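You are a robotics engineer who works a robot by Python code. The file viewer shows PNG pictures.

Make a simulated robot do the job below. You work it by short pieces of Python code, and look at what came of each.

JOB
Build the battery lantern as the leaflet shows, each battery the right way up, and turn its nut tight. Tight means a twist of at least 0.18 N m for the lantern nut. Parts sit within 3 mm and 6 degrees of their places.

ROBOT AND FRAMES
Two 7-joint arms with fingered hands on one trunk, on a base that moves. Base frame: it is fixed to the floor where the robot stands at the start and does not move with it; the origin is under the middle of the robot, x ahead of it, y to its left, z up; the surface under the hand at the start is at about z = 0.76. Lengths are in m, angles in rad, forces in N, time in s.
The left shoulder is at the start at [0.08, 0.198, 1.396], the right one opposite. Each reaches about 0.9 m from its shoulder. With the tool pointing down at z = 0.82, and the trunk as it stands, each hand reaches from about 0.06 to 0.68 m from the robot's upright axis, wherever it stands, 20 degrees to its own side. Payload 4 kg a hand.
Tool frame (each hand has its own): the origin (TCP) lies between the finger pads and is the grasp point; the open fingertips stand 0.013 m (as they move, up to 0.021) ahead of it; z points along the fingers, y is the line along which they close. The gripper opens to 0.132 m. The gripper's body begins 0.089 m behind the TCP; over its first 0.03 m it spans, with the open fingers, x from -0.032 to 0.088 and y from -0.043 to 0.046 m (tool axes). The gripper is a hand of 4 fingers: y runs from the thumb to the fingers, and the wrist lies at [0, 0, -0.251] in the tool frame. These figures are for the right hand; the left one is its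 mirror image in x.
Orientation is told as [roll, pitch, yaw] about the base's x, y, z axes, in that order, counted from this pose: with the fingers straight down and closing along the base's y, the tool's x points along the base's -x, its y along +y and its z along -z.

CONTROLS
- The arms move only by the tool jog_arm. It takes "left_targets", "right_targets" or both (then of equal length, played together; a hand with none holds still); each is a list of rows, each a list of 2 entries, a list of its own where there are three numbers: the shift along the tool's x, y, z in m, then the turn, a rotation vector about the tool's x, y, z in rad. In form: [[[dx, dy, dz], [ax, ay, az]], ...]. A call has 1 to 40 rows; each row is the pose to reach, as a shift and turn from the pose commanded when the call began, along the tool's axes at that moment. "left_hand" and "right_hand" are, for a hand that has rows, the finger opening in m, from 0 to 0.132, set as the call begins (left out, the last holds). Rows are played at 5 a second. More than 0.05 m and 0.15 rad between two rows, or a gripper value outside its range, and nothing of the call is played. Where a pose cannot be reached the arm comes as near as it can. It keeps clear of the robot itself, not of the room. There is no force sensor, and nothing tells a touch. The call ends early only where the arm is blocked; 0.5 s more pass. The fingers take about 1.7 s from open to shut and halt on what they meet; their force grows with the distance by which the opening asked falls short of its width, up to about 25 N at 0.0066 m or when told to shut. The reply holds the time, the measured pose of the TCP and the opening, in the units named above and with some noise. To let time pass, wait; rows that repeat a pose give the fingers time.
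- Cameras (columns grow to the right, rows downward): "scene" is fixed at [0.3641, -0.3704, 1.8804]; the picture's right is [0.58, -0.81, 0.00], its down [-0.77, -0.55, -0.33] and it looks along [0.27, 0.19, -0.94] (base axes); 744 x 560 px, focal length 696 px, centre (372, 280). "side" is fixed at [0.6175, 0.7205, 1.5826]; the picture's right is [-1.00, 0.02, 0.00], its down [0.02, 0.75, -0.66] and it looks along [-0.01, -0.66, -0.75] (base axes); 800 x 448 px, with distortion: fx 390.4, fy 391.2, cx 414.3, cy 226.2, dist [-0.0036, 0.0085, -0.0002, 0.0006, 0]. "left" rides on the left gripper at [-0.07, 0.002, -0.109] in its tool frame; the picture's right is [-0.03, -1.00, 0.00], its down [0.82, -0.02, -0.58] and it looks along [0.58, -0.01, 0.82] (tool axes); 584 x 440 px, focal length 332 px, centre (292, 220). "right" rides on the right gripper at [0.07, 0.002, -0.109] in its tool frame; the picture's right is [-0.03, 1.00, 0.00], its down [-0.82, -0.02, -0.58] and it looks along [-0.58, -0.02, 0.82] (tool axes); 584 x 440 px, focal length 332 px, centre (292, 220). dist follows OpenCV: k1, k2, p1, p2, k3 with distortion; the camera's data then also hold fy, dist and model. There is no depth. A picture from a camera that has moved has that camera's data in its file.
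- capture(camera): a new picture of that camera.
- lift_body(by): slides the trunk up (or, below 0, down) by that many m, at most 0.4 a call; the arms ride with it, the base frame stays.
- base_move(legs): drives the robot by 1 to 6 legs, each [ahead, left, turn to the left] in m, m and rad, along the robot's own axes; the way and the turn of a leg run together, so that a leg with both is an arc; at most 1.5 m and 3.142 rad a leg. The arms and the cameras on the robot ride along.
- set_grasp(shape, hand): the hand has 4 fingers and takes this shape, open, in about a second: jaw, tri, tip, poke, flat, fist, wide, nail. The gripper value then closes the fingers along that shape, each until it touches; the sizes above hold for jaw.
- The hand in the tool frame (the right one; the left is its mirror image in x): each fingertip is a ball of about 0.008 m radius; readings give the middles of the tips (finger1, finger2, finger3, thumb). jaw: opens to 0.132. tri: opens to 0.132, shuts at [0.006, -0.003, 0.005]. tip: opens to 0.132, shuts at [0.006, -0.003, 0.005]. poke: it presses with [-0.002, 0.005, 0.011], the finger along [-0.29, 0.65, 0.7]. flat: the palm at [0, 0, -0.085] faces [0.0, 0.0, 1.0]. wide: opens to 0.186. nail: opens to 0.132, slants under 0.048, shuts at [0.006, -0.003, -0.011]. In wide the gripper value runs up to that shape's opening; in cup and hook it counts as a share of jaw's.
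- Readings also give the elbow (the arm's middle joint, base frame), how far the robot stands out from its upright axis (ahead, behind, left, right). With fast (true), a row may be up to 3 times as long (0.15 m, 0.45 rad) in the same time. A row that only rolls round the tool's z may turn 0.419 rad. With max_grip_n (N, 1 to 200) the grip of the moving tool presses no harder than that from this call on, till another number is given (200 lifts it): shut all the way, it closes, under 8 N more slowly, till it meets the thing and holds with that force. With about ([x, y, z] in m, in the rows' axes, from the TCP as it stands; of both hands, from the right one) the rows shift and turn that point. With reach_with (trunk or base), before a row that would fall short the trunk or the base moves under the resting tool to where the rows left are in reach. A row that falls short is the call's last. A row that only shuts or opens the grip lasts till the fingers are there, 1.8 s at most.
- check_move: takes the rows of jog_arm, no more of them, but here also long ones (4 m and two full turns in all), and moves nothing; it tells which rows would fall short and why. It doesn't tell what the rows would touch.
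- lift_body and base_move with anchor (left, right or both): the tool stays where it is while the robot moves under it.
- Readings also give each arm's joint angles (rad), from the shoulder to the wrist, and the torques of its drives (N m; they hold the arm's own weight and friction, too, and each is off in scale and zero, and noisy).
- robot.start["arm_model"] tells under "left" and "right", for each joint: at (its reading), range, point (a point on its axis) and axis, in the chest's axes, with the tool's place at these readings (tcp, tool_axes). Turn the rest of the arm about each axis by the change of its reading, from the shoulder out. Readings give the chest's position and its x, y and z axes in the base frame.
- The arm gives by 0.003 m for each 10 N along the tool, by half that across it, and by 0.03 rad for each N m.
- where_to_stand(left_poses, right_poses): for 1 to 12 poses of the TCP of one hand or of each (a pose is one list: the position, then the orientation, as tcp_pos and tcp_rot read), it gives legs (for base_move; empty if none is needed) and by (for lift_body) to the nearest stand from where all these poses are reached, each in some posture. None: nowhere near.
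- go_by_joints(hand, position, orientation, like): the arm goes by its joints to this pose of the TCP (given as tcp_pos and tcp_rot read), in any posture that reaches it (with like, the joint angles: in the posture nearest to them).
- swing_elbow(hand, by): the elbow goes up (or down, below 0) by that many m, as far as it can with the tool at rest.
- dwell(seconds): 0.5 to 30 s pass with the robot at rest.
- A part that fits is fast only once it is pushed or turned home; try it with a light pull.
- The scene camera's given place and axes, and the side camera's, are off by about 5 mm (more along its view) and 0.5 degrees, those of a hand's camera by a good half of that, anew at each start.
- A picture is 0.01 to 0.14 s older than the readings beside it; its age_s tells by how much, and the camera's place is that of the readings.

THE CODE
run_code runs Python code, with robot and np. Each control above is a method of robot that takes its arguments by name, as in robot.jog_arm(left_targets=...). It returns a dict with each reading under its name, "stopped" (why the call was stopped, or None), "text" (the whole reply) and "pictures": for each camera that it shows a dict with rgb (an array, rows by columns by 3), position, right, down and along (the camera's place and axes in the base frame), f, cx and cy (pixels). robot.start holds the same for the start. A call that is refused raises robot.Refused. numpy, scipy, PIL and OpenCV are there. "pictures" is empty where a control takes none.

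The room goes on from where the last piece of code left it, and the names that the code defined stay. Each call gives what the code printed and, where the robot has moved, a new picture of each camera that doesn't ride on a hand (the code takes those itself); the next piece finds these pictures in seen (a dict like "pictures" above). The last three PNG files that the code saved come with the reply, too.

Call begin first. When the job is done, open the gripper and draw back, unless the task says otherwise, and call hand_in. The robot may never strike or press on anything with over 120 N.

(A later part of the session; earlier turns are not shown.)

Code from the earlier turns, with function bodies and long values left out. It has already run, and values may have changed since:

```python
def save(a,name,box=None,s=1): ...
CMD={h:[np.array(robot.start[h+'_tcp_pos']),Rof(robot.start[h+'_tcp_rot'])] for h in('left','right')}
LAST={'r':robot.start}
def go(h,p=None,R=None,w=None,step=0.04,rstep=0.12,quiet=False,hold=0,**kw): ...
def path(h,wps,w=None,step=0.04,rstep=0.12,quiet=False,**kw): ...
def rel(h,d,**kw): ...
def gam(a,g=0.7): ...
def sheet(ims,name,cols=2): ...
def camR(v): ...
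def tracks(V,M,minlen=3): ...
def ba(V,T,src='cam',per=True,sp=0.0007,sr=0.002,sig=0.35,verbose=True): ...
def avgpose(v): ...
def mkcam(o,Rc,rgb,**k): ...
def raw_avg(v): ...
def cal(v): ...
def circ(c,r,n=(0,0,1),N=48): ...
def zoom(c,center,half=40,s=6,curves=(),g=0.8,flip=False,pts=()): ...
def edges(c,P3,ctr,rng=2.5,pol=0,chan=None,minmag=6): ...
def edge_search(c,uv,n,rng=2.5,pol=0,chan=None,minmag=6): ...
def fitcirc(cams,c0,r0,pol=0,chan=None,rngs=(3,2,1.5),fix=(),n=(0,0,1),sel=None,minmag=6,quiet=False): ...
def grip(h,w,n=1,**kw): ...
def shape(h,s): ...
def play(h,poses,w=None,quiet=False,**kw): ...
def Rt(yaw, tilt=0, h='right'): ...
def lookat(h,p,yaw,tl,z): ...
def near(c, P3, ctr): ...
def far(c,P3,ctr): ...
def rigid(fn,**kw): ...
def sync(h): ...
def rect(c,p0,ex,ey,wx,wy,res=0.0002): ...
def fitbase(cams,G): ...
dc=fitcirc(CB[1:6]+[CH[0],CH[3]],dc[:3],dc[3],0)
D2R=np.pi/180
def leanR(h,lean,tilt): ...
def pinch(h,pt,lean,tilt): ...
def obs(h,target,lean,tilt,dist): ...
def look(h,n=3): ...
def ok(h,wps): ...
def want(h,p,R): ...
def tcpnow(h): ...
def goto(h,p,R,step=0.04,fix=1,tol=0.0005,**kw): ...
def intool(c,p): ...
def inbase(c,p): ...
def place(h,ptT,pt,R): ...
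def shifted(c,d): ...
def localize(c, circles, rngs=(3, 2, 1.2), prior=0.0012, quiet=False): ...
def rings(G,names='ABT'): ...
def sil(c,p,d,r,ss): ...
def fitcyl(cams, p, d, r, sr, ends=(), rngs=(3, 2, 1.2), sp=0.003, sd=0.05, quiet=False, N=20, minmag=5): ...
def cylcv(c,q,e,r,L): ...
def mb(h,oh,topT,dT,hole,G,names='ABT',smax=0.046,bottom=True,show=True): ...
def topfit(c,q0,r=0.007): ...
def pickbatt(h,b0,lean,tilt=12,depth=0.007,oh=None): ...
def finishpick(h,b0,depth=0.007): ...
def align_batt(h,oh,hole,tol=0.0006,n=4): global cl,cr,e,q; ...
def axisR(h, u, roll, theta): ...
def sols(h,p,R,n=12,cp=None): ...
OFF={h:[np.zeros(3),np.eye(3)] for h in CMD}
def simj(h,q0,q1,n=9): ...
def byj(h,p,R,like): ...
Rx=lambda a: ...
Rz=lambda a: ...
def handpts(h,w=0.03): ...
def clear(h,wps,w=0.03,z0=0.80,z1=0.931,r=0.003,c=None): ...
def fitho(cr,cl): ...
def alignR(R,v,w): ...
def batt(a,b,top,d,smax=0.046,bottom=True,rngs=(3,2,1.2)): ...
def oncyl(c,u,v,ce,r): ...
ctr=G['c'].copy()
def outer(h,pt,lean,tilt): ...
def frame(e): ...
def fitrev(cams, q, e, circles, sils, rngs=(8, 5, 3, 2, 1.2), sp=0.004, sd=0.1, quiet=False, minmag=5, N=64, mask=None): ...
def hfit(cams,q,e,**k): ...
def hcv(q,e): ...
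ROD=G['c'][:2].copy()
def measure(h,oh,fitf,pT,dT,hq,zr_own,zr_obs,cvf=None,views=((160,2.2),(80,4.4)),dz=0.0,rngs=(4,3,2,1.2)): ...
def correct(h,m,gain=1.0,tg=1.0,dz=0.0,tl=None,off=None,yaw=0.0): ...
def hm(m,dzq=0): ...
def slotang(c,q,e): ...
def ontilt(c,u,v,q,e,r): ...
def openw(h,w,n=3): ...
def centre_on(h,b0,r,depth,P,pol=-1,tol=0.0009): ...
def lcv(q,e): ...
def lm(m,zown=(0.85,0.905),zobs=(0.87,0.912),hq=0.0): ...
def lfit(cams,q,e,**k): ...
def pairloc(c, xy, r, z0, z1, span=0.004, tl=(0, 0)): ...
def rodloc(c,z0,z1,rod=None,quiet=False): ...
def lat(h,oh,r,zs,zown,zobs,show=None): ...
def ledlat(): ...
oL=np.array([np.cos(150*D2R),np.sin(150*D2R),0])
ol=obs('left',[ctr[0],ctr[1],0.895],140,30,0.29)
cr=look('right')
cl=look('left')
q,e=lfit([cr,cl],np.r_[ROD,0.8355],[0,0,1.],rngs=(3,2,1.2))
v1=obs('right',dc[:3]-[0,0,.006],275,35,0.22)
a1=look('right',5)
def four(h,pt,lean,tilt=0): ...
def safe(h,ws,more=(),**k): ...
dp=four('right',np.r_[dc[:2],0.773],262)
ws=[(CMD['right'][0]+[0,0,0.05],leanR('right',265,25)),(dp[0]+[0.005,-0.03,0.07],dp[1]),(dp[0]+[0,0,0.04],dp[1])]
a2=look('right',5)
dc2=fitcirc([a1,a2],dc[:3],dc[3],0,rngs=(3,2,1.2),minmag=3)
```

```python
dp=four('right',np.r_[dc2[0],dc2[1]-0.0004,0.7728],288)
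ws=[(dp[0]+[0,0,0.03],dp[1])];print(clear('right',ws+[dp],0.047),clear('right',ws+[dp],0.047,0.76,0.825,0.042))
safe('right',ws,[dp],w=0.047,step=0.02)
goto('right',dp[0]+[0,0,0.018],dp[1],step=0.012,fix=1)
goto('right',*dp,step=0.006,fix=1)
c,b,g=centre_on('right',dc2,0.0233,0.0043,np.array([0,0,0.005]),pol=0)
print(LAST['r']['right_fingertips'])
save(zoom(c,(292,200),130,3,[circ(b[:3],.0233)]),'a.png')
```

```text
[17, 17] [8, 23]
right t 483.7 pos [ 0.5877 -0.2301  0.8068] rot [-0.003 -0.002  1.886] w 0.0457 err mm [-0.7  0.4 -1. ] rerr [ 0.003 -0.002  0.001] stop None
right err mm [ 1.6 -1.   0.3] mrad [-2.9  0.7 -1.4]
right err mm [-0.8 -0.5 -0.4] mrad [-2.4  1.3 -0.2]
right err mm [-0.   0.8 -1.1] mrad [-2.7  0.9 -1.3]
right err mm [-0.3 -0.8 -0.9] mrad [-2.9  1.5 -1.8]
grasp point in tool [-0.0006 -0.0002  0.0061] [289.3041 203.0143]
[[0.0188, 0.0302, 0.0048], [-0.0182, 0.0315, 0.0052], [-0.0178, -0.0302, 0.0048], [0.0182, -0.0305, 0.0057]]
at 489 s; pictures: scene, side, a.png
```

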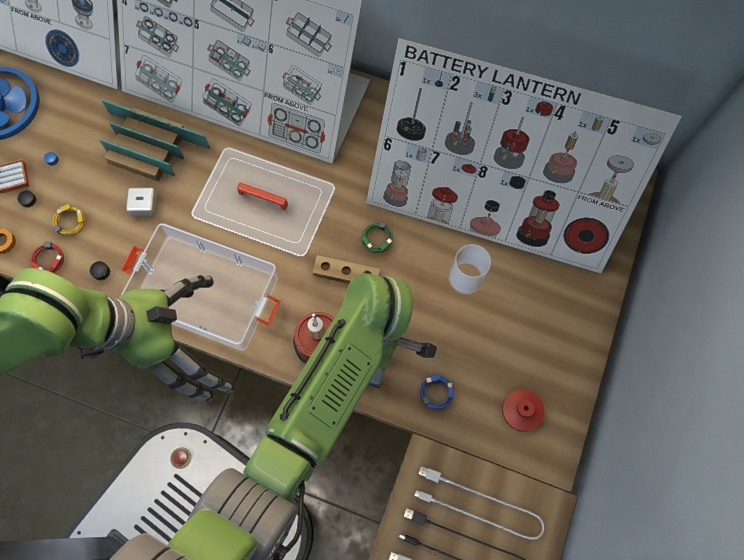

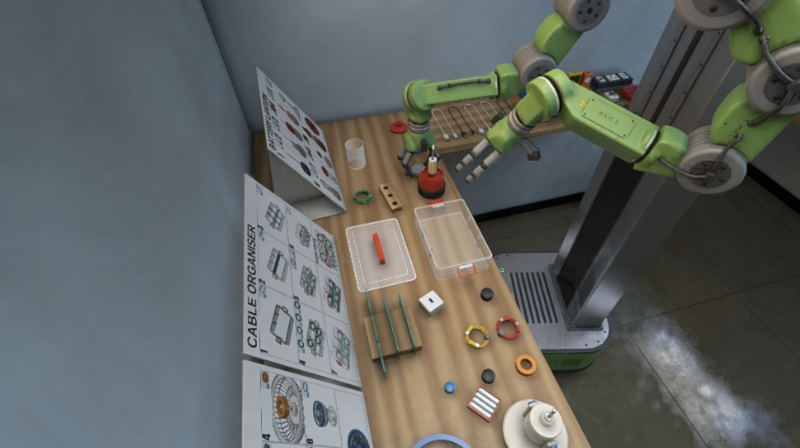

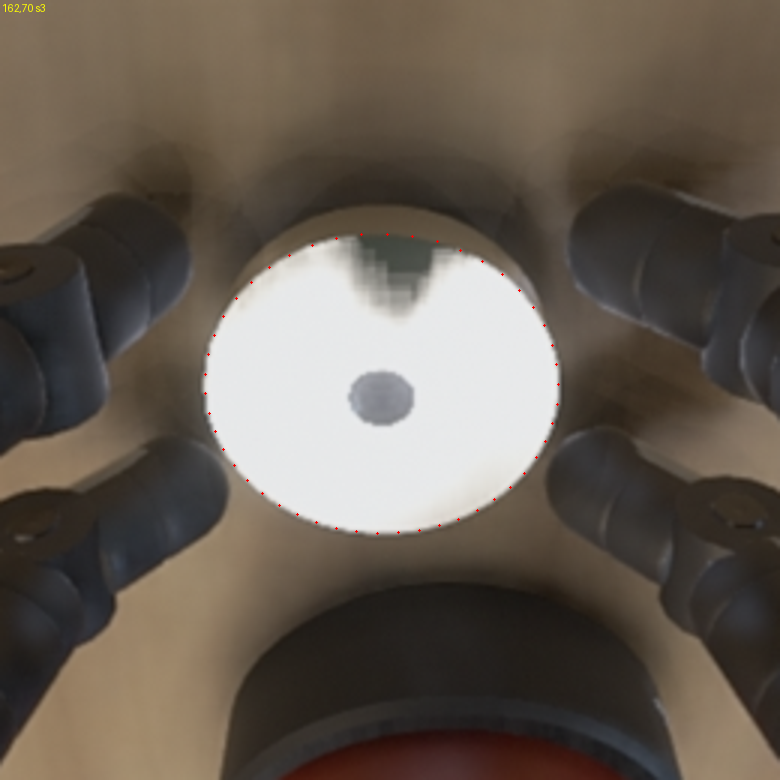

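```python
import inspect
c=look('right');l=look('left')
print(c['tcp'],CMD['right'],OFF)
print(np.array(LAST['r']['right_fingertips']).round(4), LAST['r']['right_joints'] if 'right_joints' in LAST['r'] else list(LAST['r'].keys()))
save(gam(c['rgb'],0.7),'a.png',s=1.6);save(gam(l['rgb'],0.7),'b.png',s=1.6)
```

```text
(array([ 0.5886, -0.2297,  0.7787]), array([[ 0.3107, -0.9505,  0.0015],
       [-0.9505, -0.3107,  0.003 ],
       [-0.0024, -0.0023, -1.    ]])) [array([ 0.5897, -0.2307,  0.7772]), array([[ 0.3075, -0.9515, -0.001 ],
       [-0.9515, -0.3075, -0.0034],
       [ 0.0029,  0.0019, -1.    ]])] {'left': [array([-0.0002, -0.001 , -0.0004]), array([[ 1.    , -0.0011,  0.0002],
       [ 0.0011,  1.    , -0.0025],
       [-0.0002,  0.0025,  1.    ]])], 'right': [array([ 0.0013, -0.0001, -0.0006]), array([[ 1.    ,  0.0016,  0.001 ],
       [-0.0016,  1.    ,  0.0034],
       [-0.0009, -0.0034,  1.    ]])]}
[[ 0.0188  0.0302  0.0048]
 [-0.0182  0.0315  0.0052]
 [-0.0178 -0.0302  0.0048]
 [ 0.0182 -0.0305  0.0057]] ['stopped', 'text', 't', 'left_tcp_pos', 'left_tcp_rot', 'left_width', 'left_shape', 'left_fingertips', 'left_joint angles', 'left_joint torques', 'left_elbow', 'right_tcp_pos', 'right_tcp_rot', 'right_width', 'right_shape', 'right_fingertips', 'right_joint angles', 'right_joint torques', 'right_elbow', 'trunk travel left (down, up)', 'robot x, y, heading', 'stands out', 'chest position', 'chest axes', 'pictures']
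at 490 s; pictures: scene, side, a.png, b.png
```

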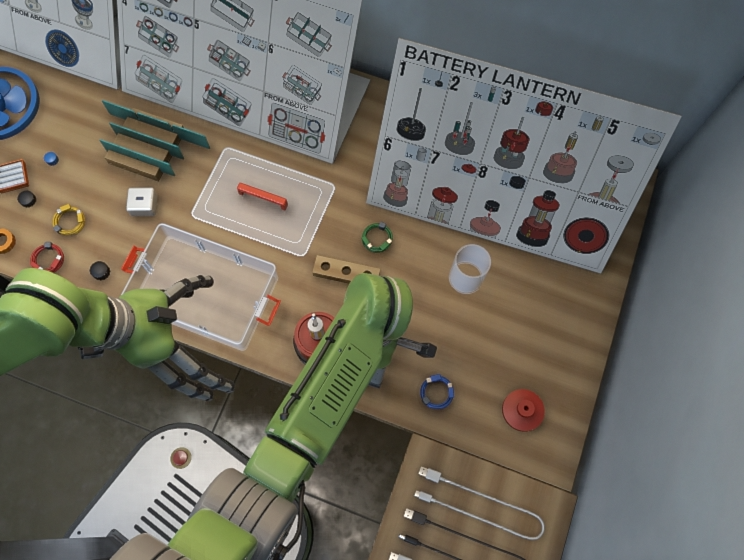

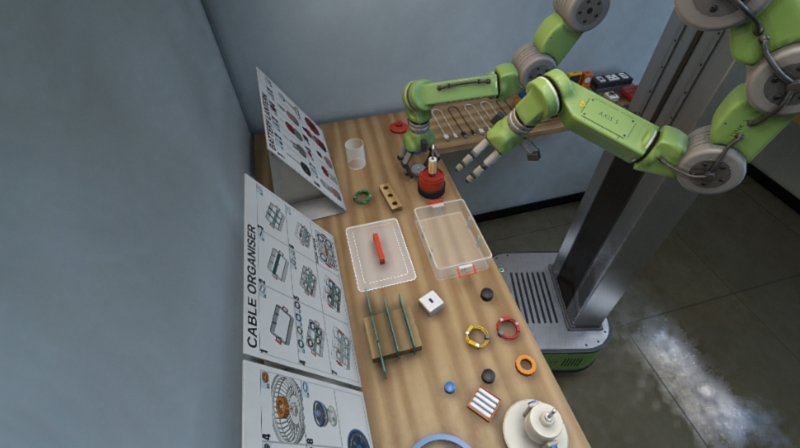

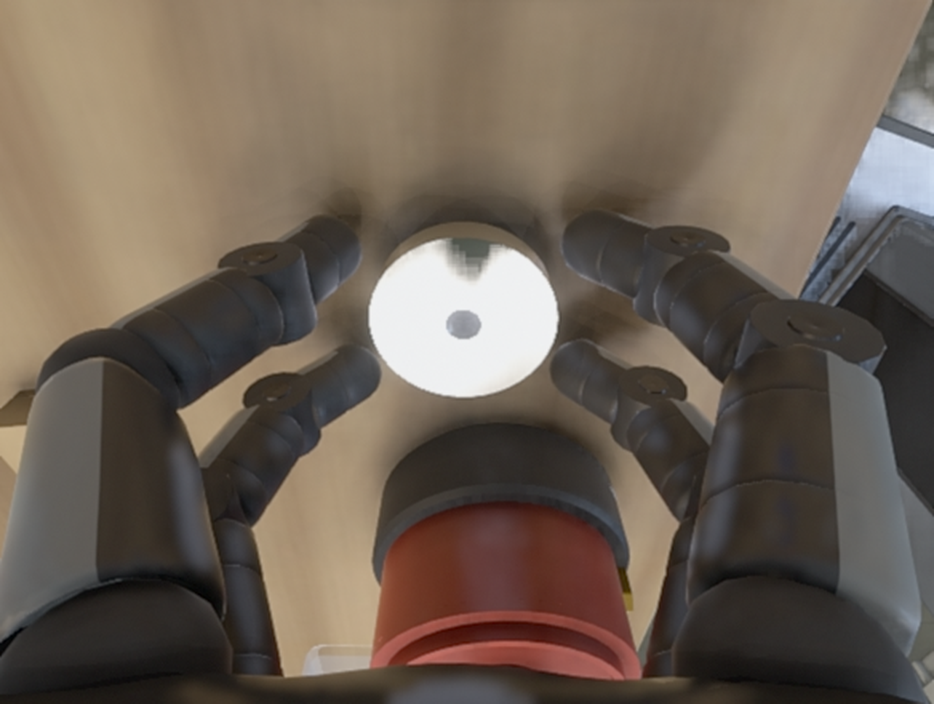

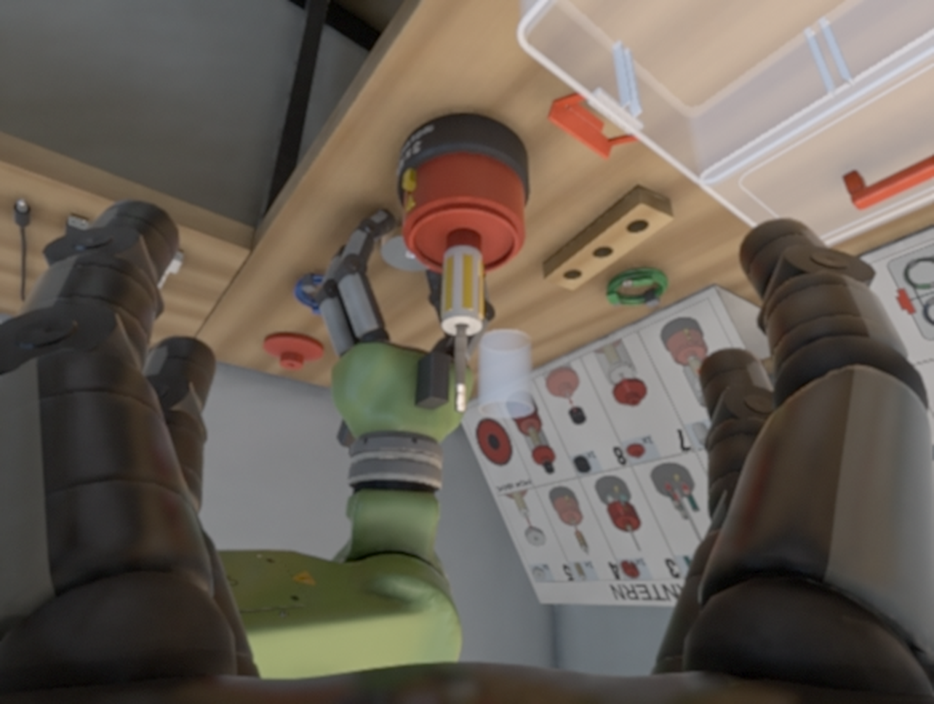

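```python
grip('right',0.039,2,max_grip_n=15)
c1=look('right')
grip('right',0.029,3)
c2=look('right')
print(LAST['r']['right_joint torques'],np.array(LAST['r']['right_fingertips']).round(4))
sheet([zoom(c1,[0.5884,-0.2301,0.775],110,3.2,g=0.7),zoom(c2,[0.5884,-0.2301,0.775],110,3.2,g=0.7)],'a.png')
```

```text
right w 0.0389 [[0.0181, 0.0267, 0.0054], [-0.0177, 0.0274, 0.0043], [-0.018, -0.0274, 0.0052], [0.0175, -0.0281, 0.0053]]
right w 0.0289 [[0.0181, 0.0176, 0.0038], [-0.0182, 0.0212, 0.0053], [-0.0183, -0.0185, 0.0036], [0.018, -0.0215, 0.0056]]
[1.55, 8.53, 7.16, 8.96, -0.18, 0.21, -0.1] [[ 0.0179  0.0209  0.0057]
 [-0.0175  0.0222  0.0048]
 [-0.0179 -0.0219  0.0039]
 [ 0.0181 -0.0231  0.0035]]
at 493 s; pictures: scene, side, a.png
```

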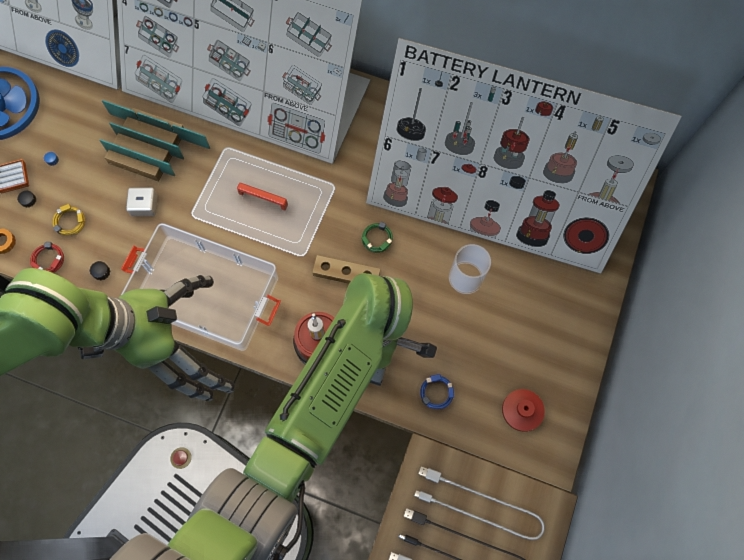

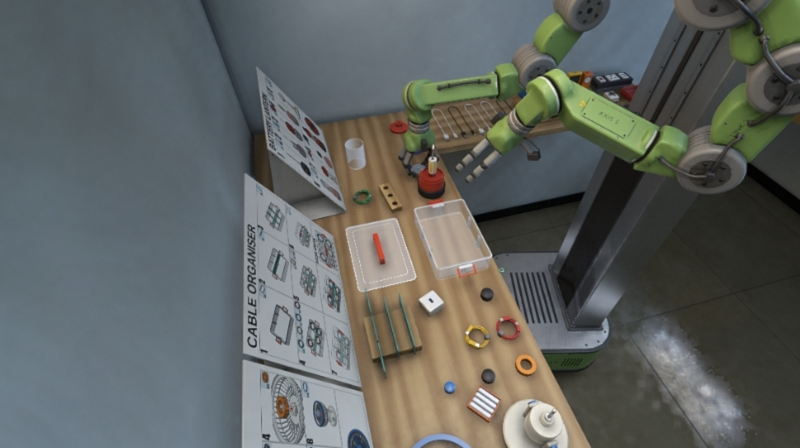

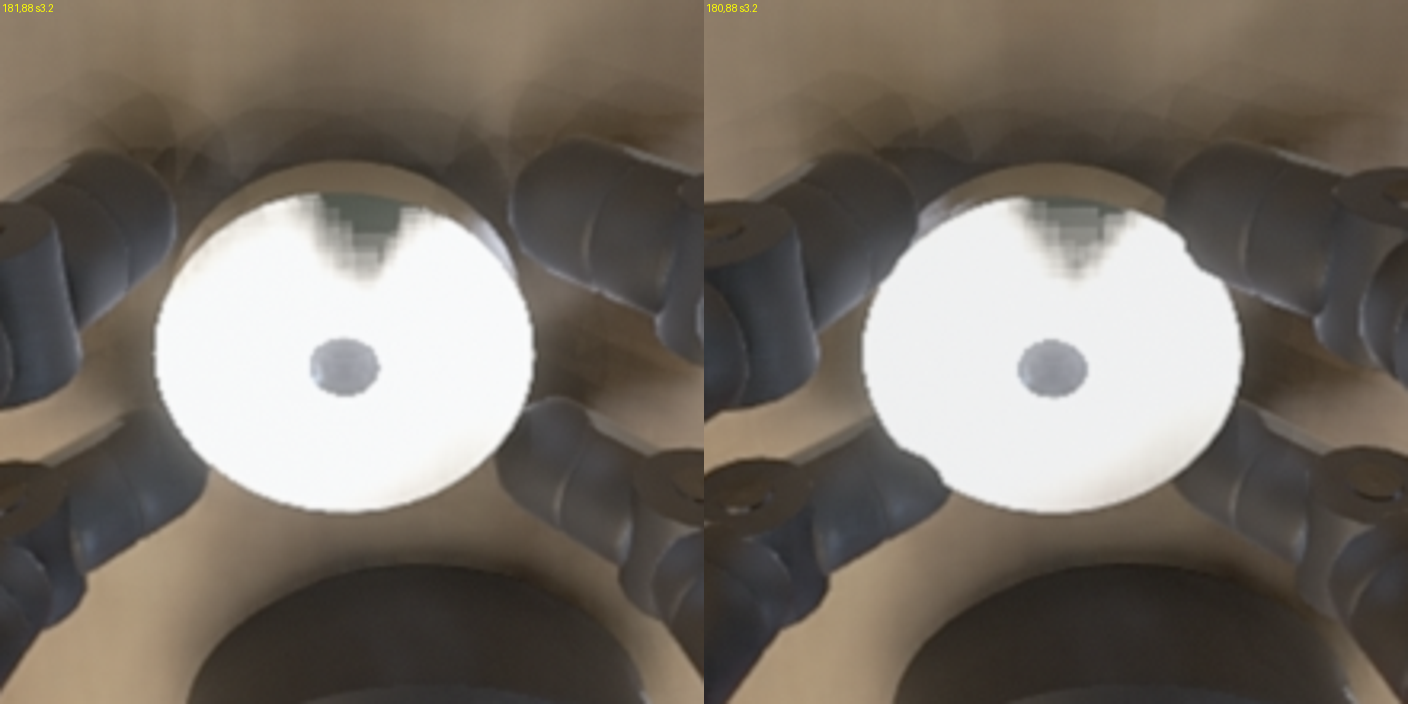

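```python
for i in range(3):
    r=robot.dwell(seconds=0.5);print(r['right_width'],np.array(r['right_fingertips'])[:,1].round(4))
b=fitcirc([c2],[0.5884,-0.2301,0.7772],0.0233,-1,fix=(3,),rngs=(4,2,1.5));print(intool(c2,b[:3]))
rel('right',[0,0,0.006],step=0.002)
c3=look('right');l3=look('left')
b=fitcirc([c3],inbase(c3,intool(c2,b[:3])),0.0233,-1,fix=(3,),rngs=(6,4,2,1.5));print(intool(c3,b[:3]))
print(np.array(LAST['r']['right_fingertips']).round(4))
sheet([zoom(c3,b[:3],110,3.2,g=0.7),zoom(l3,b[:3],55,6.4,g=0.7)],'a.png')
```

```text
0.0296 [ 0.0159  0.0201 -0.0179 -0.0222]
0.0296 [ 0.0189  0.0224 -0.0203 -0.0234]
0.0284 [ 0.0165  0.0201 -0.0179 -0.0213]
circle [ 588.68 -228.87  777.09   23.3 ] n 40 med 0.18
[-0.0007 -0.0004  0.0017]
right t 495.7 pos [ 0.5886 -0.2314  0.7841] rot [-0.003 -0.002  1.886] w 0.0299 err mm [-1.1 -0.7  0.9] rerr [ 0.006 -0.003  0.003] stop None
circle [ 588.96 -229.98  782.49   23.3 ] n 34 med 0.09
[-0.0005 -0.0005  0.0016]
[[ 0.0182  0.0204  0.0049]
 [-0.0181  0.0218  0.0045]
 [-0.0175 -0.0214  0.0054]
 [ 0.0198 -0.0216  0.0057]]
at 497 s; pictures: scene, side, a.png
```

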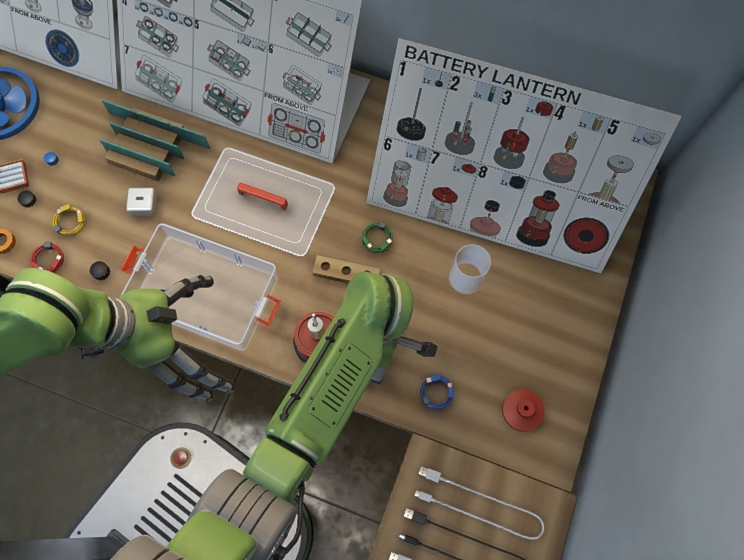

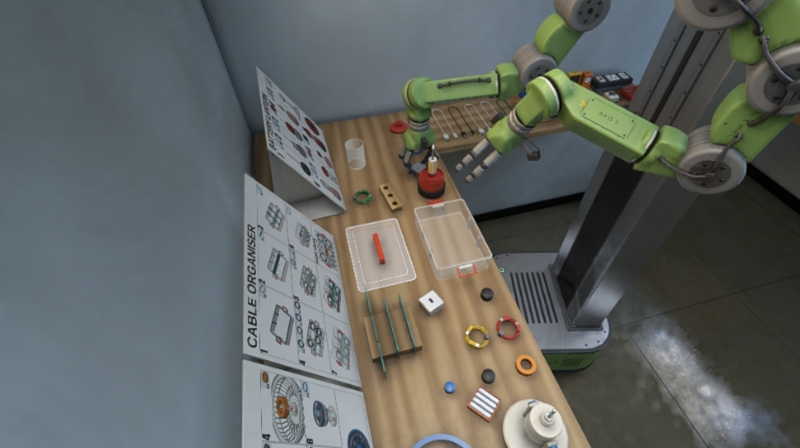

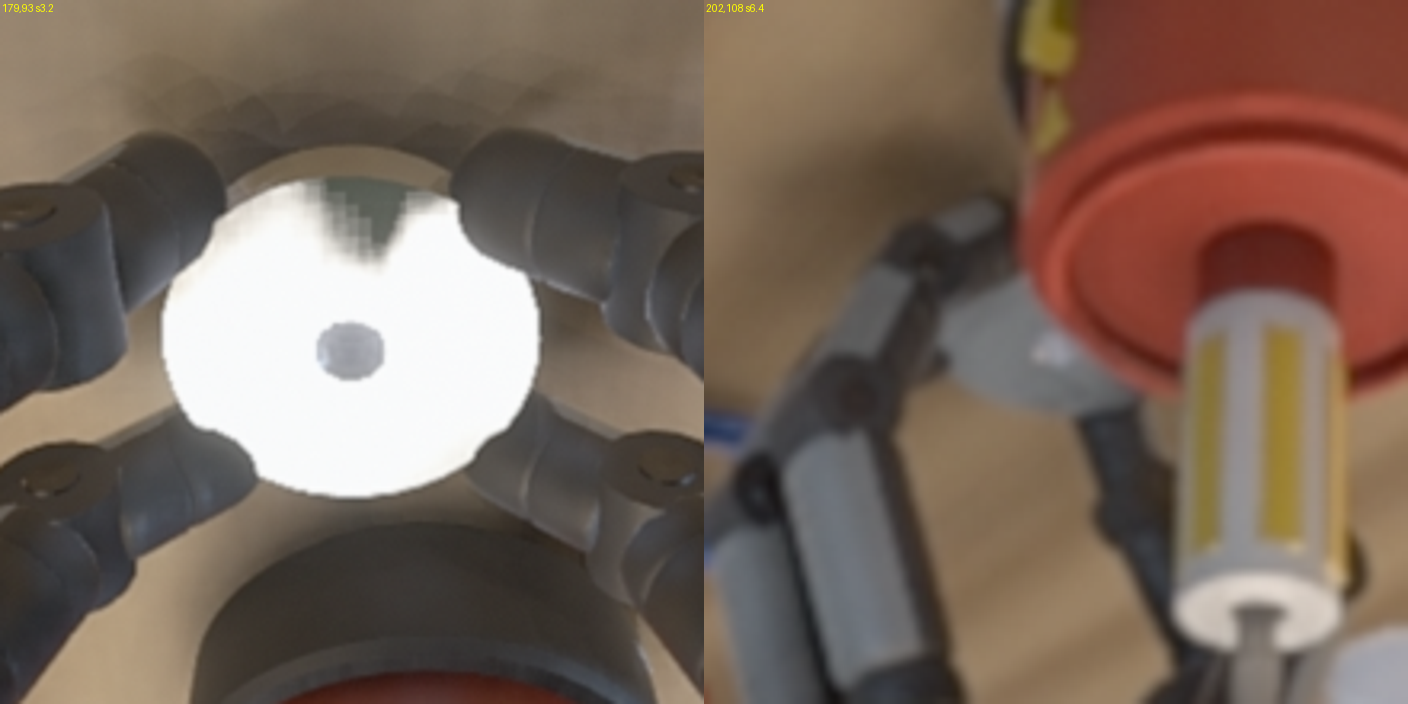

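```python
rel('right',[0,0,-0.0055],step=0.002)
grip('right',0.0325,2,max_grip_n=6)
for i in range(5):
    r=robot.dwell(seconds=0.5);print(r['right_width'],np.array(r['right_fingertips'])[:,1].round(4))
c3=look('right')
b=fitcirc([c3],inbase(c3,[-0.0005,-0.0005,0.0016]),0.0233,-1,fix=(3,),rngs=(6,4,2,1.5));print(intool(c3,b[:3]))
sheet([zoom(c3,b[:3],110,3.2,g=0.7)],'a.png',1)
```

```text
right t 497.8 pos [ 0.5898 -0.231   0.7792] rot [-0.002 -0.002  1.886] w 0.0261 err mm [ 0.1 -0.3  1.5] rerr [ 0.006 -0.002  0.003] stop None
right w 0.0313 [[0.018, 0.0218, 0.0049], [-0.0177, 0.0243, 0.0054], [-0.0175, -0.0217, 0.005], [0.0188, -0.0238, 0.0051]]
0.0323 [ 0.0239  0.0243 -0.024  -0.0239]
0.0323 [ 0.0239  0.0243 -0.024  -0.0239]
0.0323 [ 0.0239  0.0243 -0.024  -0.0239]
0.0323 [ 0.0239  0.0243 -0.024  -0.0239]
0.0323 [ 0.0239  0.0243 -0.024  -0.0239]
circle [ 589.2  -230.92  776.77   23.3 ] n 45 med 0.09
[-0.0009 -0.0002  0.0015]
at 502 s; pictures: scene, side, a.png
```

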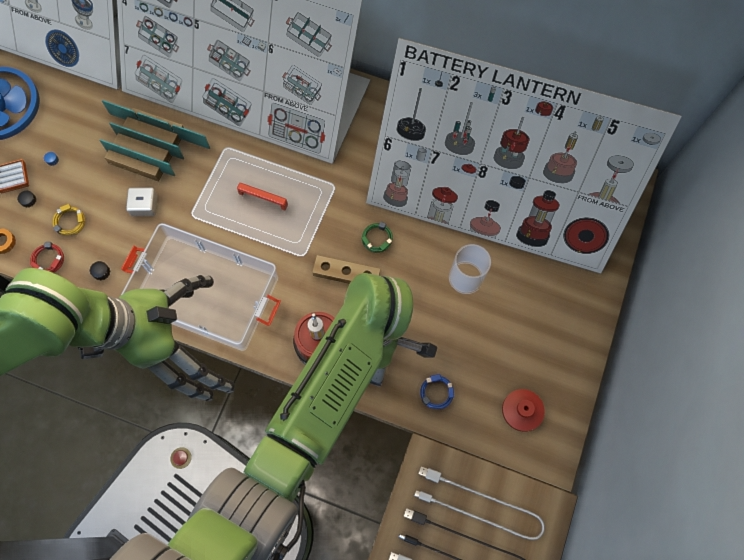

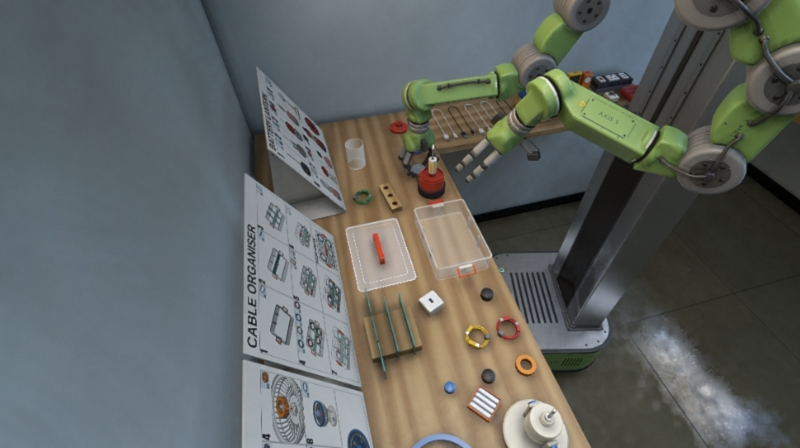

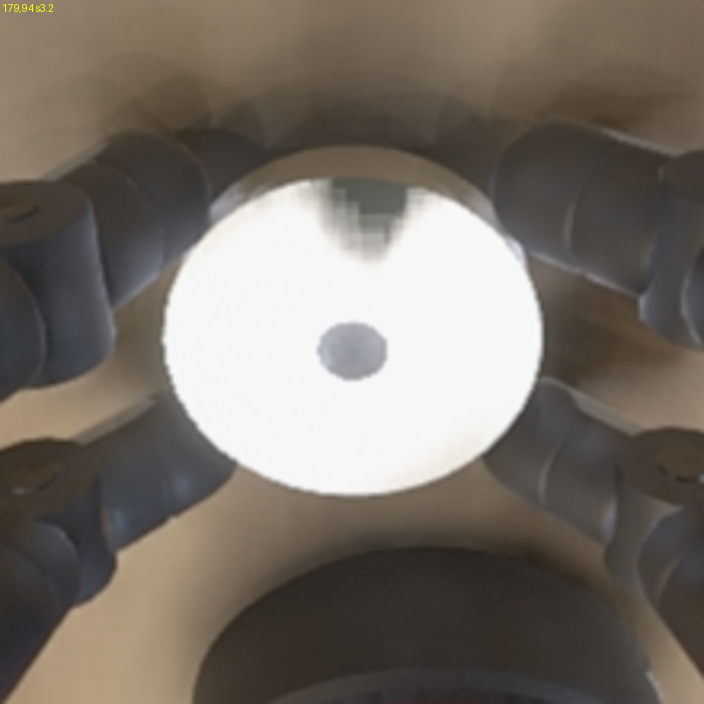

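```python
grip('right',0.029,3,max_grip_n=4)
for i in range(5):
    r=robot.dwell(seconds=0.5);print(r['right_width'],np.array(r['right_fingertips'])[:,1].round(4))
c3=look('right')
b=fitcirc([c3],inbase(c3,[-0.0005,-0.0005,0.0016]),0.0233,-1,fix=(3,),rngs=(6,4,2,1.5));print(intool(c3,b[:3]))
sheet([zoom(c3,b[:3],110,3.2,g=0.7)],'a.png',1)
```

```text
right w 0.0293 [[0.0186, 0.0191, 0.0044], [-0.0178, 0.0218, 0.0056], [-0.0182, -0.0186, 0.0037], [0.0175, -0.0213, 0.0039]]
0.0289 [ 0.0204  0.0218 -0.0211 -0.0215]
0.0304 [ 0.0221  0.0233 -0.0218 -0.0236]
0.0303 [ 0.0201  0.0208 -0.0192 -0.0214]
0.0276 [ 0.0201  0.0216 -0.0192 -0.0217]
0.0284 [ 0.0223  0.0226 -0.0209 -0.0217]
circle [ 589.12 -230.88  776.62   23.3 ] n 44 med 0.23
[-0.0009 -0.0003  0.0015]
at 506 s; pictures: scene, side, a.png
```

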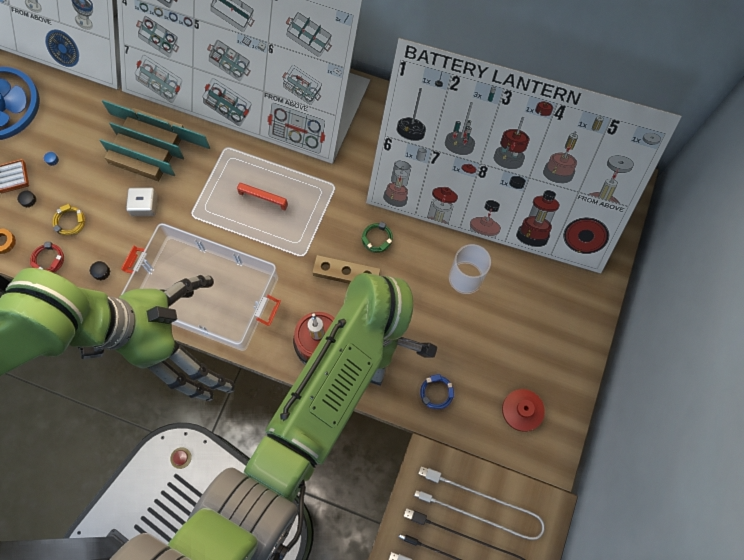

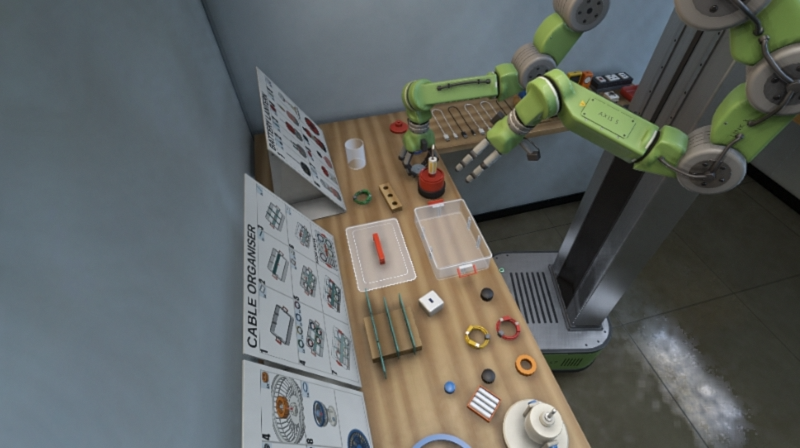

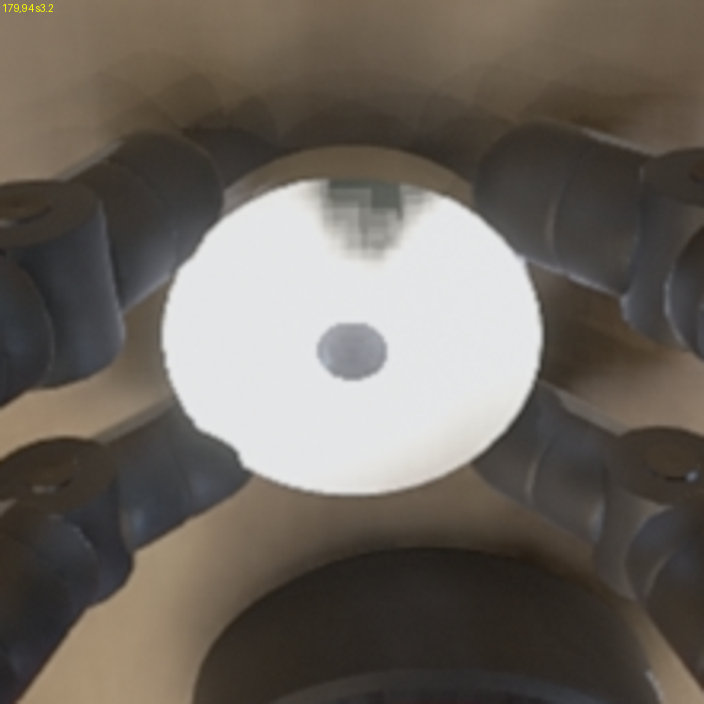

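```python
grip('right',0.018,3,max_grip_n=5)
for i in range(5):
    r=robot.dwell(seconds=0.5);print(r['right_width'],np.array(r['right_fingertips'])[:,1].round(4))
c3=look('right')
b=fitcirc([c3],inbase(c3,[-0.0005,-0.0005,0.0016]),0.0233,-1,fix=(3,),rngs=(6,4,2,1.5));print(intool(c3,b[:3]))
sheet([zoom(c3,b[:3],110,3.2,g=0.7)],'a.png',1)
```

```text
right w 0.0265 [[0.0173, 0.0181, 0.0038], [-0.0178, 0.0212, 0.005], [-0.0186, -0.0177, 0.0038], [0.0185, -0.0206, 0.0051]]
0.0265 [ 0.0181  0.0212 -0.0177 -0.0206]
0.0265 [ 0.0181  0.0212 -0.0177 -0.0206]
0.0262 [ 0.0181  0.0212 -0.0172 -0.0206]
0.0261 [ 0.0181  0.0214 -0.0172 -0.0205]
0.0261 [ 0.0181  0.0214 -0.0168 -0.0209]
circle [ 588.8  -231.53  777.45   23.3 ] n 32 med 0.12
[-0.0004  0.0002  0.0008]
at 510 s; pictures: scene, side, a.png
```

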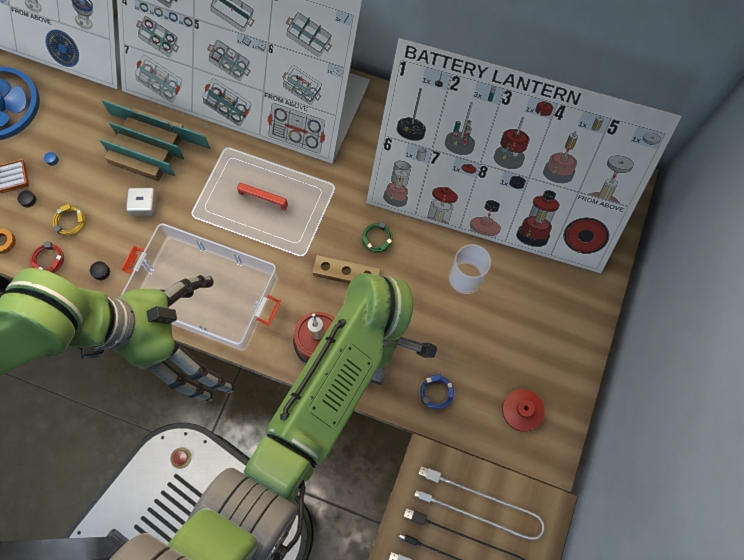

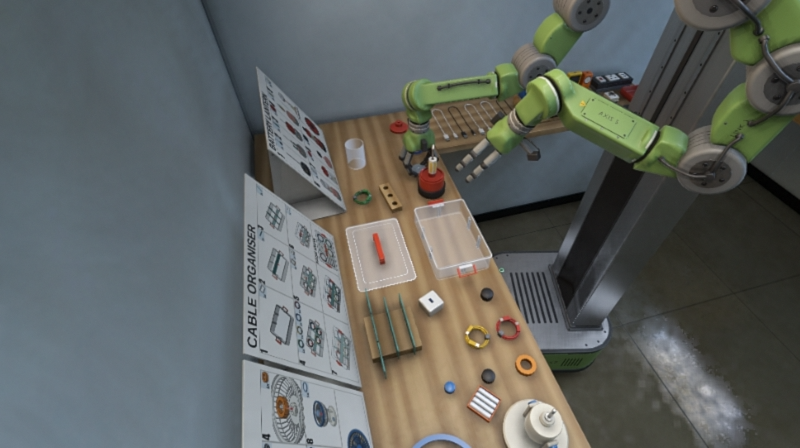

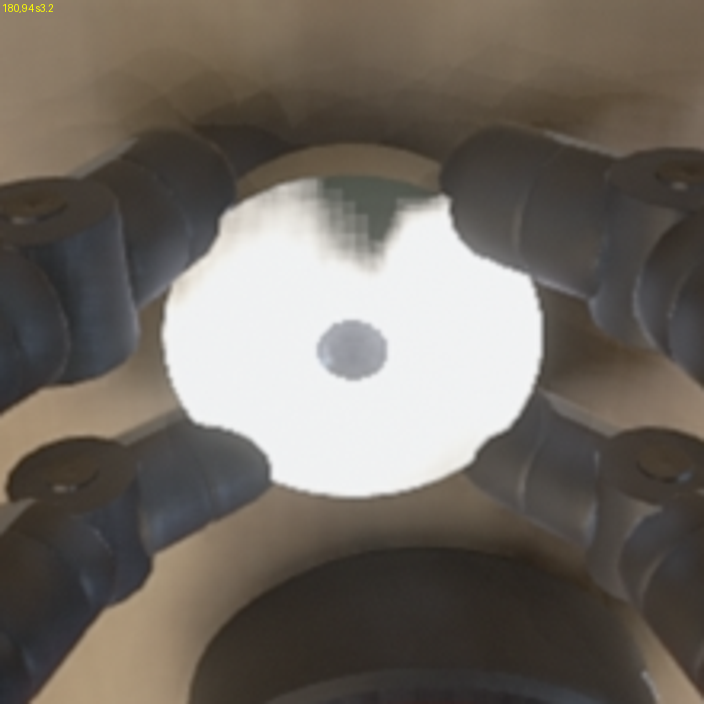

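```python
def dfit(cams,q,e,**k):
    ks=list(range(len(cams)));k.setdefault('sp',0.002);k.setdefault('sd',0.05)
    return fitrev(cams,q,e,[(0.017,.0233,'all',ks),(0.017,.0043,'all',ks),(0.008,.0233,'near',ks)],[],**k)
rel('right',[0,0,0.006],step=0.002)
for i in range(4):
    r=robot.dwell(seconds=0.7);print(r['right_width'],np.array(r['right_fingertips'])[:,1].round(4))
c4=look('right')
b=fitcirc([c4],inbase(c4,[-0.0005,-0.0005,0.0016]),0.0233,-1,fix=(3,),rngs=(6,4,2,1.5));print(intool(c4,b[:3]))
bb=fitcirc([c4],b[:3],0.004,1,fix=(2,),rngs=(4,2,1.5))
q,e=dfit([c4],b[:3]-[0,0,0.017],[0,0,1],rngs=(3,2,1.2))
sheet([zoom(c4,b[:3],110,3.2,g=0.7),zoom(c4,b[:3],70,704/140,[circ(q+e*.017,.0233,e),circ(q+e*.017,.0043,e),circ(q+e*.008,.0233,e)],g=0.7)[:704,:704]],'a.png',2)
```

```text
right t 511.4 pos [ 0.5888 -0.2313  0.7848] rot [-0.003 -0.002  1.886] w 0.0258 err mm [-0.9 -0.6  1.1] rerr [ 0.006 -0.003  0.003] stop None
0.0257 [ 0.0181  0.0208 -0.0173 -0.0209]
0.0249 [ 0.0176  0.0208 -0.0175 -0.0209]
0.0258 [ 0.0176  0.0208 -0.0187 -0.0209]
0.0259 [ 0.0176  0.0208 -0.0187 -0.0209]
circle [ 588.21 -230.63  782.25   23.3 ] n 32 med 0.12
[-0.0004  0.0001  0.001 ]
circle [ 588.26 -230.79  782.25    4.32] n 48 med 0.09
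rev [ 588.01 -230.29  764.78] [ 0.007 -0.008  1.   ] n 130 med 0.16
at 515 s; pictures: scene, side, a.png
```

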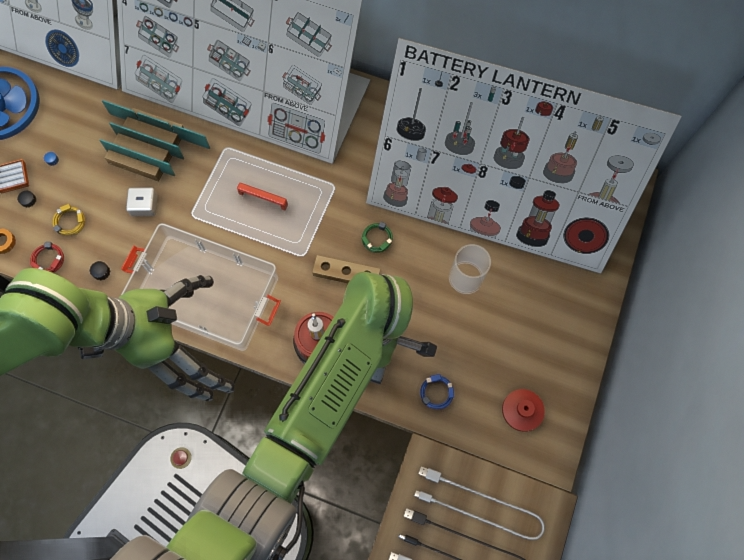

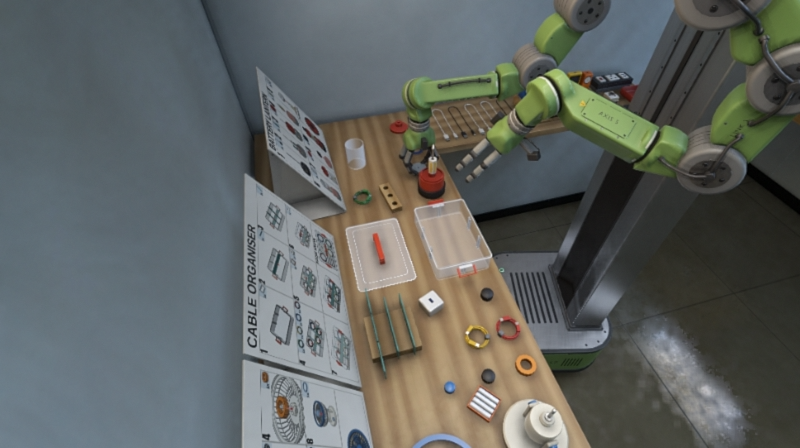

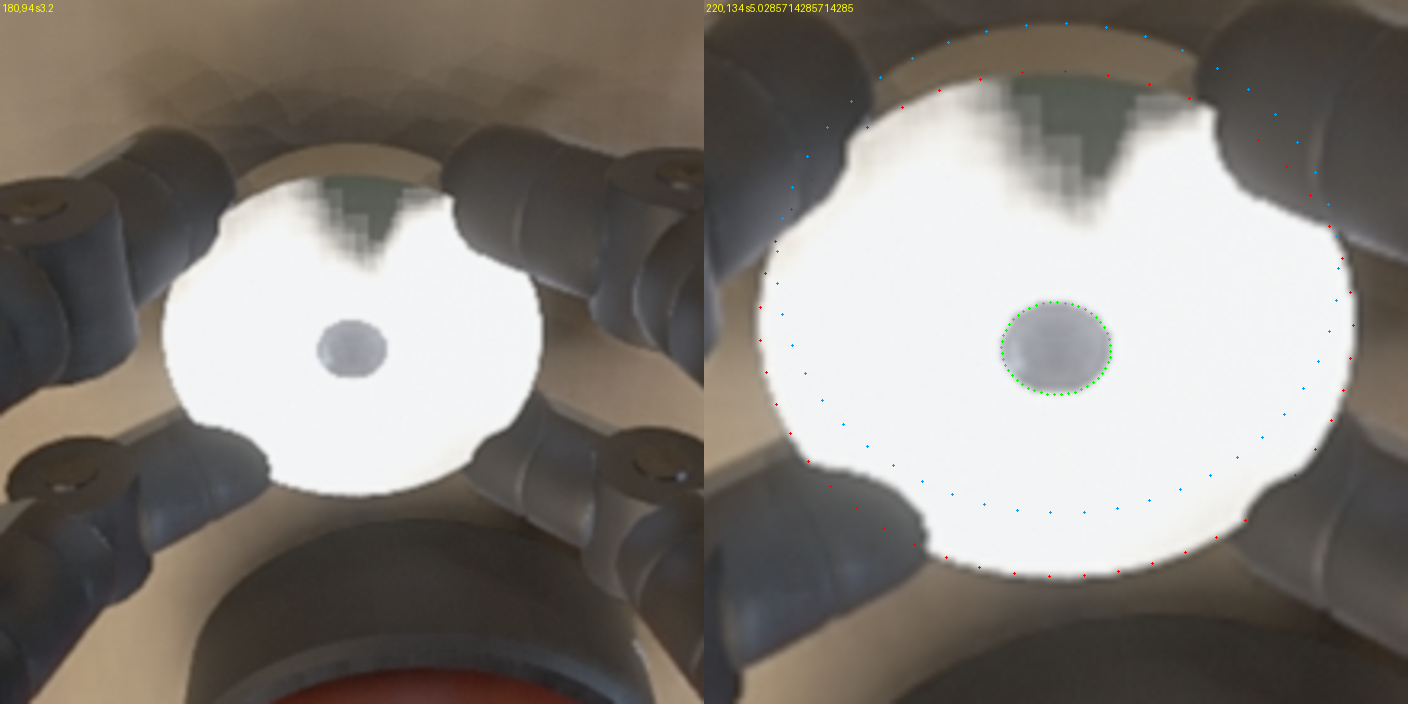

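```python
pT=intool(c4,q);dT=c4['tcp'][1].T@e;print(pT,dT)
p,R=CMD['right'];u=np.array([np.cos(288*D2R),np.sin(288*D2R),0])
w1=(p+u*0.015+[0,0,0.01],R);w2=(p+u*0.025+[0,0,0.195],R)
Rv=leanR('right',240,0)
w3=want('right',*place('right',pT,[ROD[0],ROD[1],0.955],Rv))
print(clear('right',[w1,w2,w3]),ok('right',[w1,w2,w3]))
safe('right',[w1,w2,w3],step=0.02,rstep=0.08)
a=look('right');l=look('left')
q2,e2=dfit([a],inbase(a,pT),a['tcp'][1]@dT,rngs=(3,2,1.2));print(intool(a,q2),a['tcp'][1].T@e2)
sheet([zoom(a,q2,160,2.2,g=0.7),zoom(l,q2,80,4.4,g=0.7)],'a.png')
```

```text
[-0.0007  0.0002  0.0184] [ 0.0069 -0.0063 -1.    ]
[25, 33, 30] True
right t 519.8 pos [ 0.5528 -0.1508  0.9727] rot [-0.002  0.004  1.052] w 0.0268 err mm [-0.2 -0.2 -0.1] rerr [-0.001 -0.001  0.006] stop None
rev [ 552.16 -148.83  949.86] [ 0.003 -0.009  1.   ] n 120 med 0.11
[-0.0009  0.0005  0.0219] [ 0.011  -0.0088 -0.9999]
at 521 s; pictures: scene, side, a.png
```

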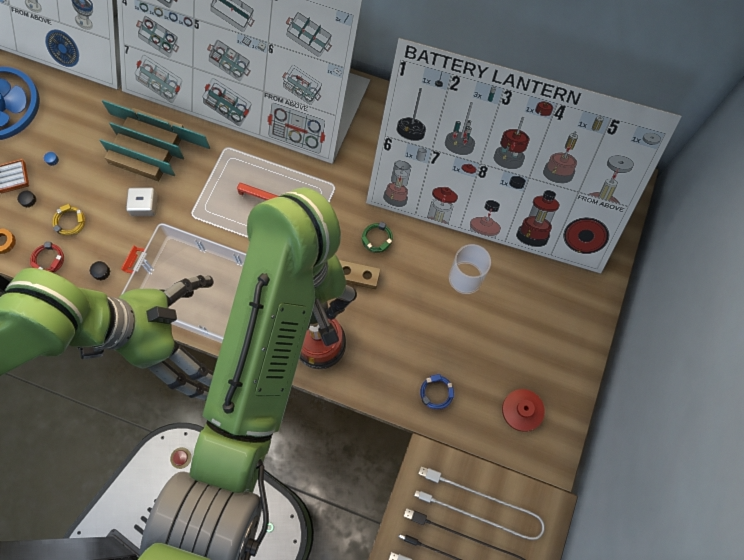

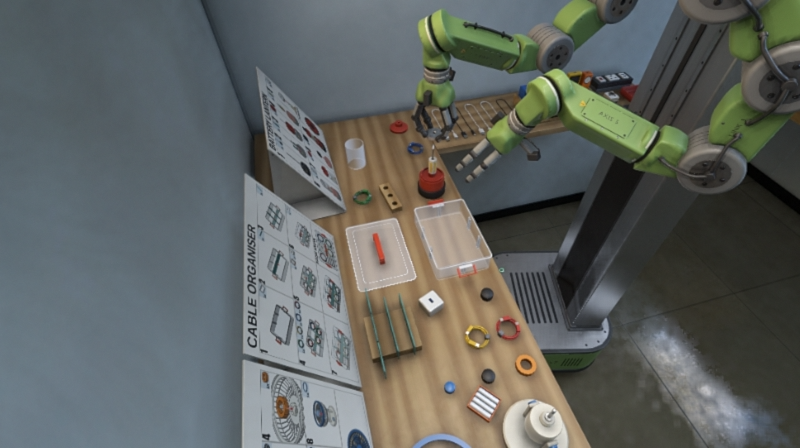

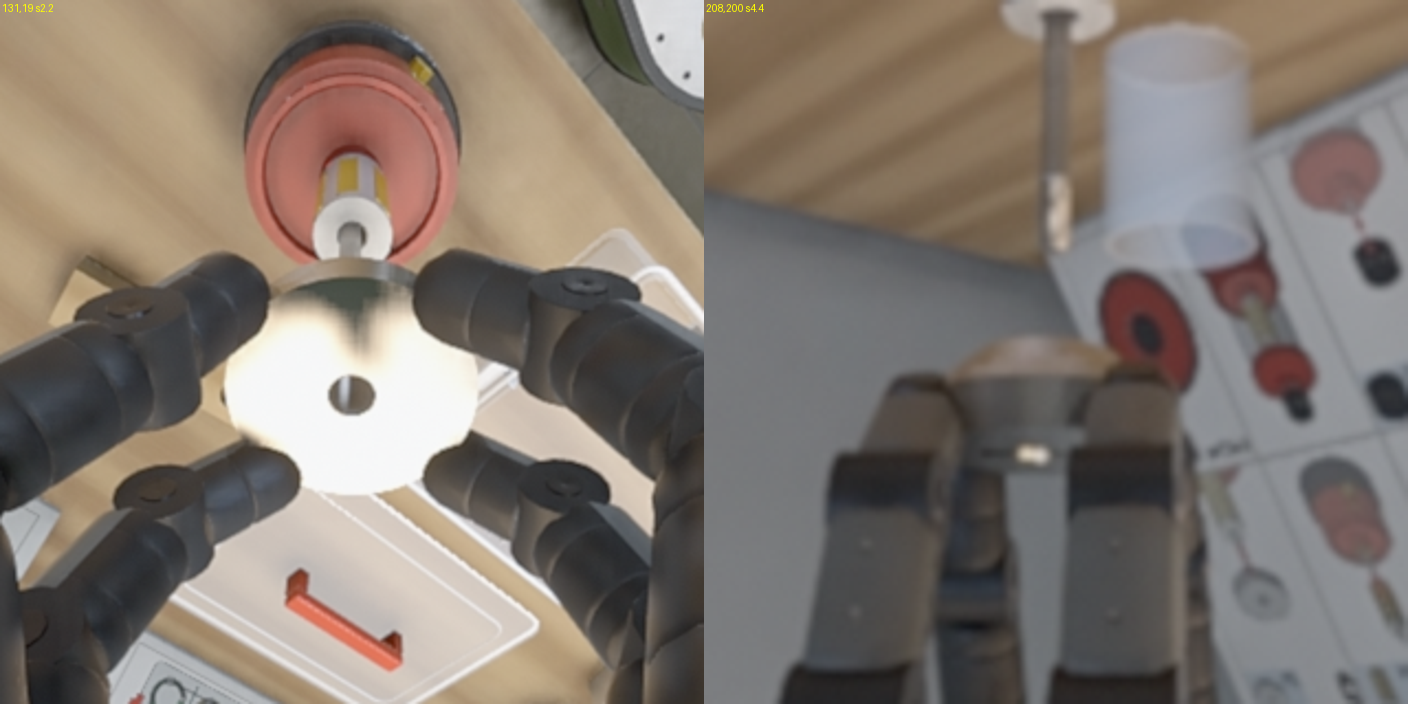

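```python
a_,ta=rodloc(a,0.885,0.895);l_,tb=rodloc(l,0.89,0.925)
qa,ea=dfit([a_],q2,e2,rngs=(2,1.2))
pb=pairloc(l_,ROD,0.0125,qa[2]+0.0005,qa[2]+0.002)
print('own',(qa[:2]-ROD)*1000,'obs',pb[0]*1000,pb[1]*1000,ta,tb,'own along tb',tb[:2]@(qa[:2]-ROD)*1000)
sheet([zoom(l_,qa,45,7.8,[circ(qa,.011,ea),circ(qa+ea*.008,.0233,ea),circ(qa+ea*.017,.0233,ea),np.array([[*ROD,z] for z in np.arange(0.9,0.97,0.002)])],g=0.6),zoom(l_,qa,45,7.8,g=0.6)],'a.png')
```

```text
rod right 1.0 r 3.06
rod left -0.19 r 2.85
rev [ 551.42 -148.26  949.76] [-0.001 -0.009  1.   ] n 122 med 0.12
own [-0.4823  1.4711] obs 0.6031262563894477 11.822832541272504 [-0.8462  0.5329  0.    ] [0.6322 0.7748 0.    ] own along tb 0.8348573202356347
at 521 s; pictures: a.png
```

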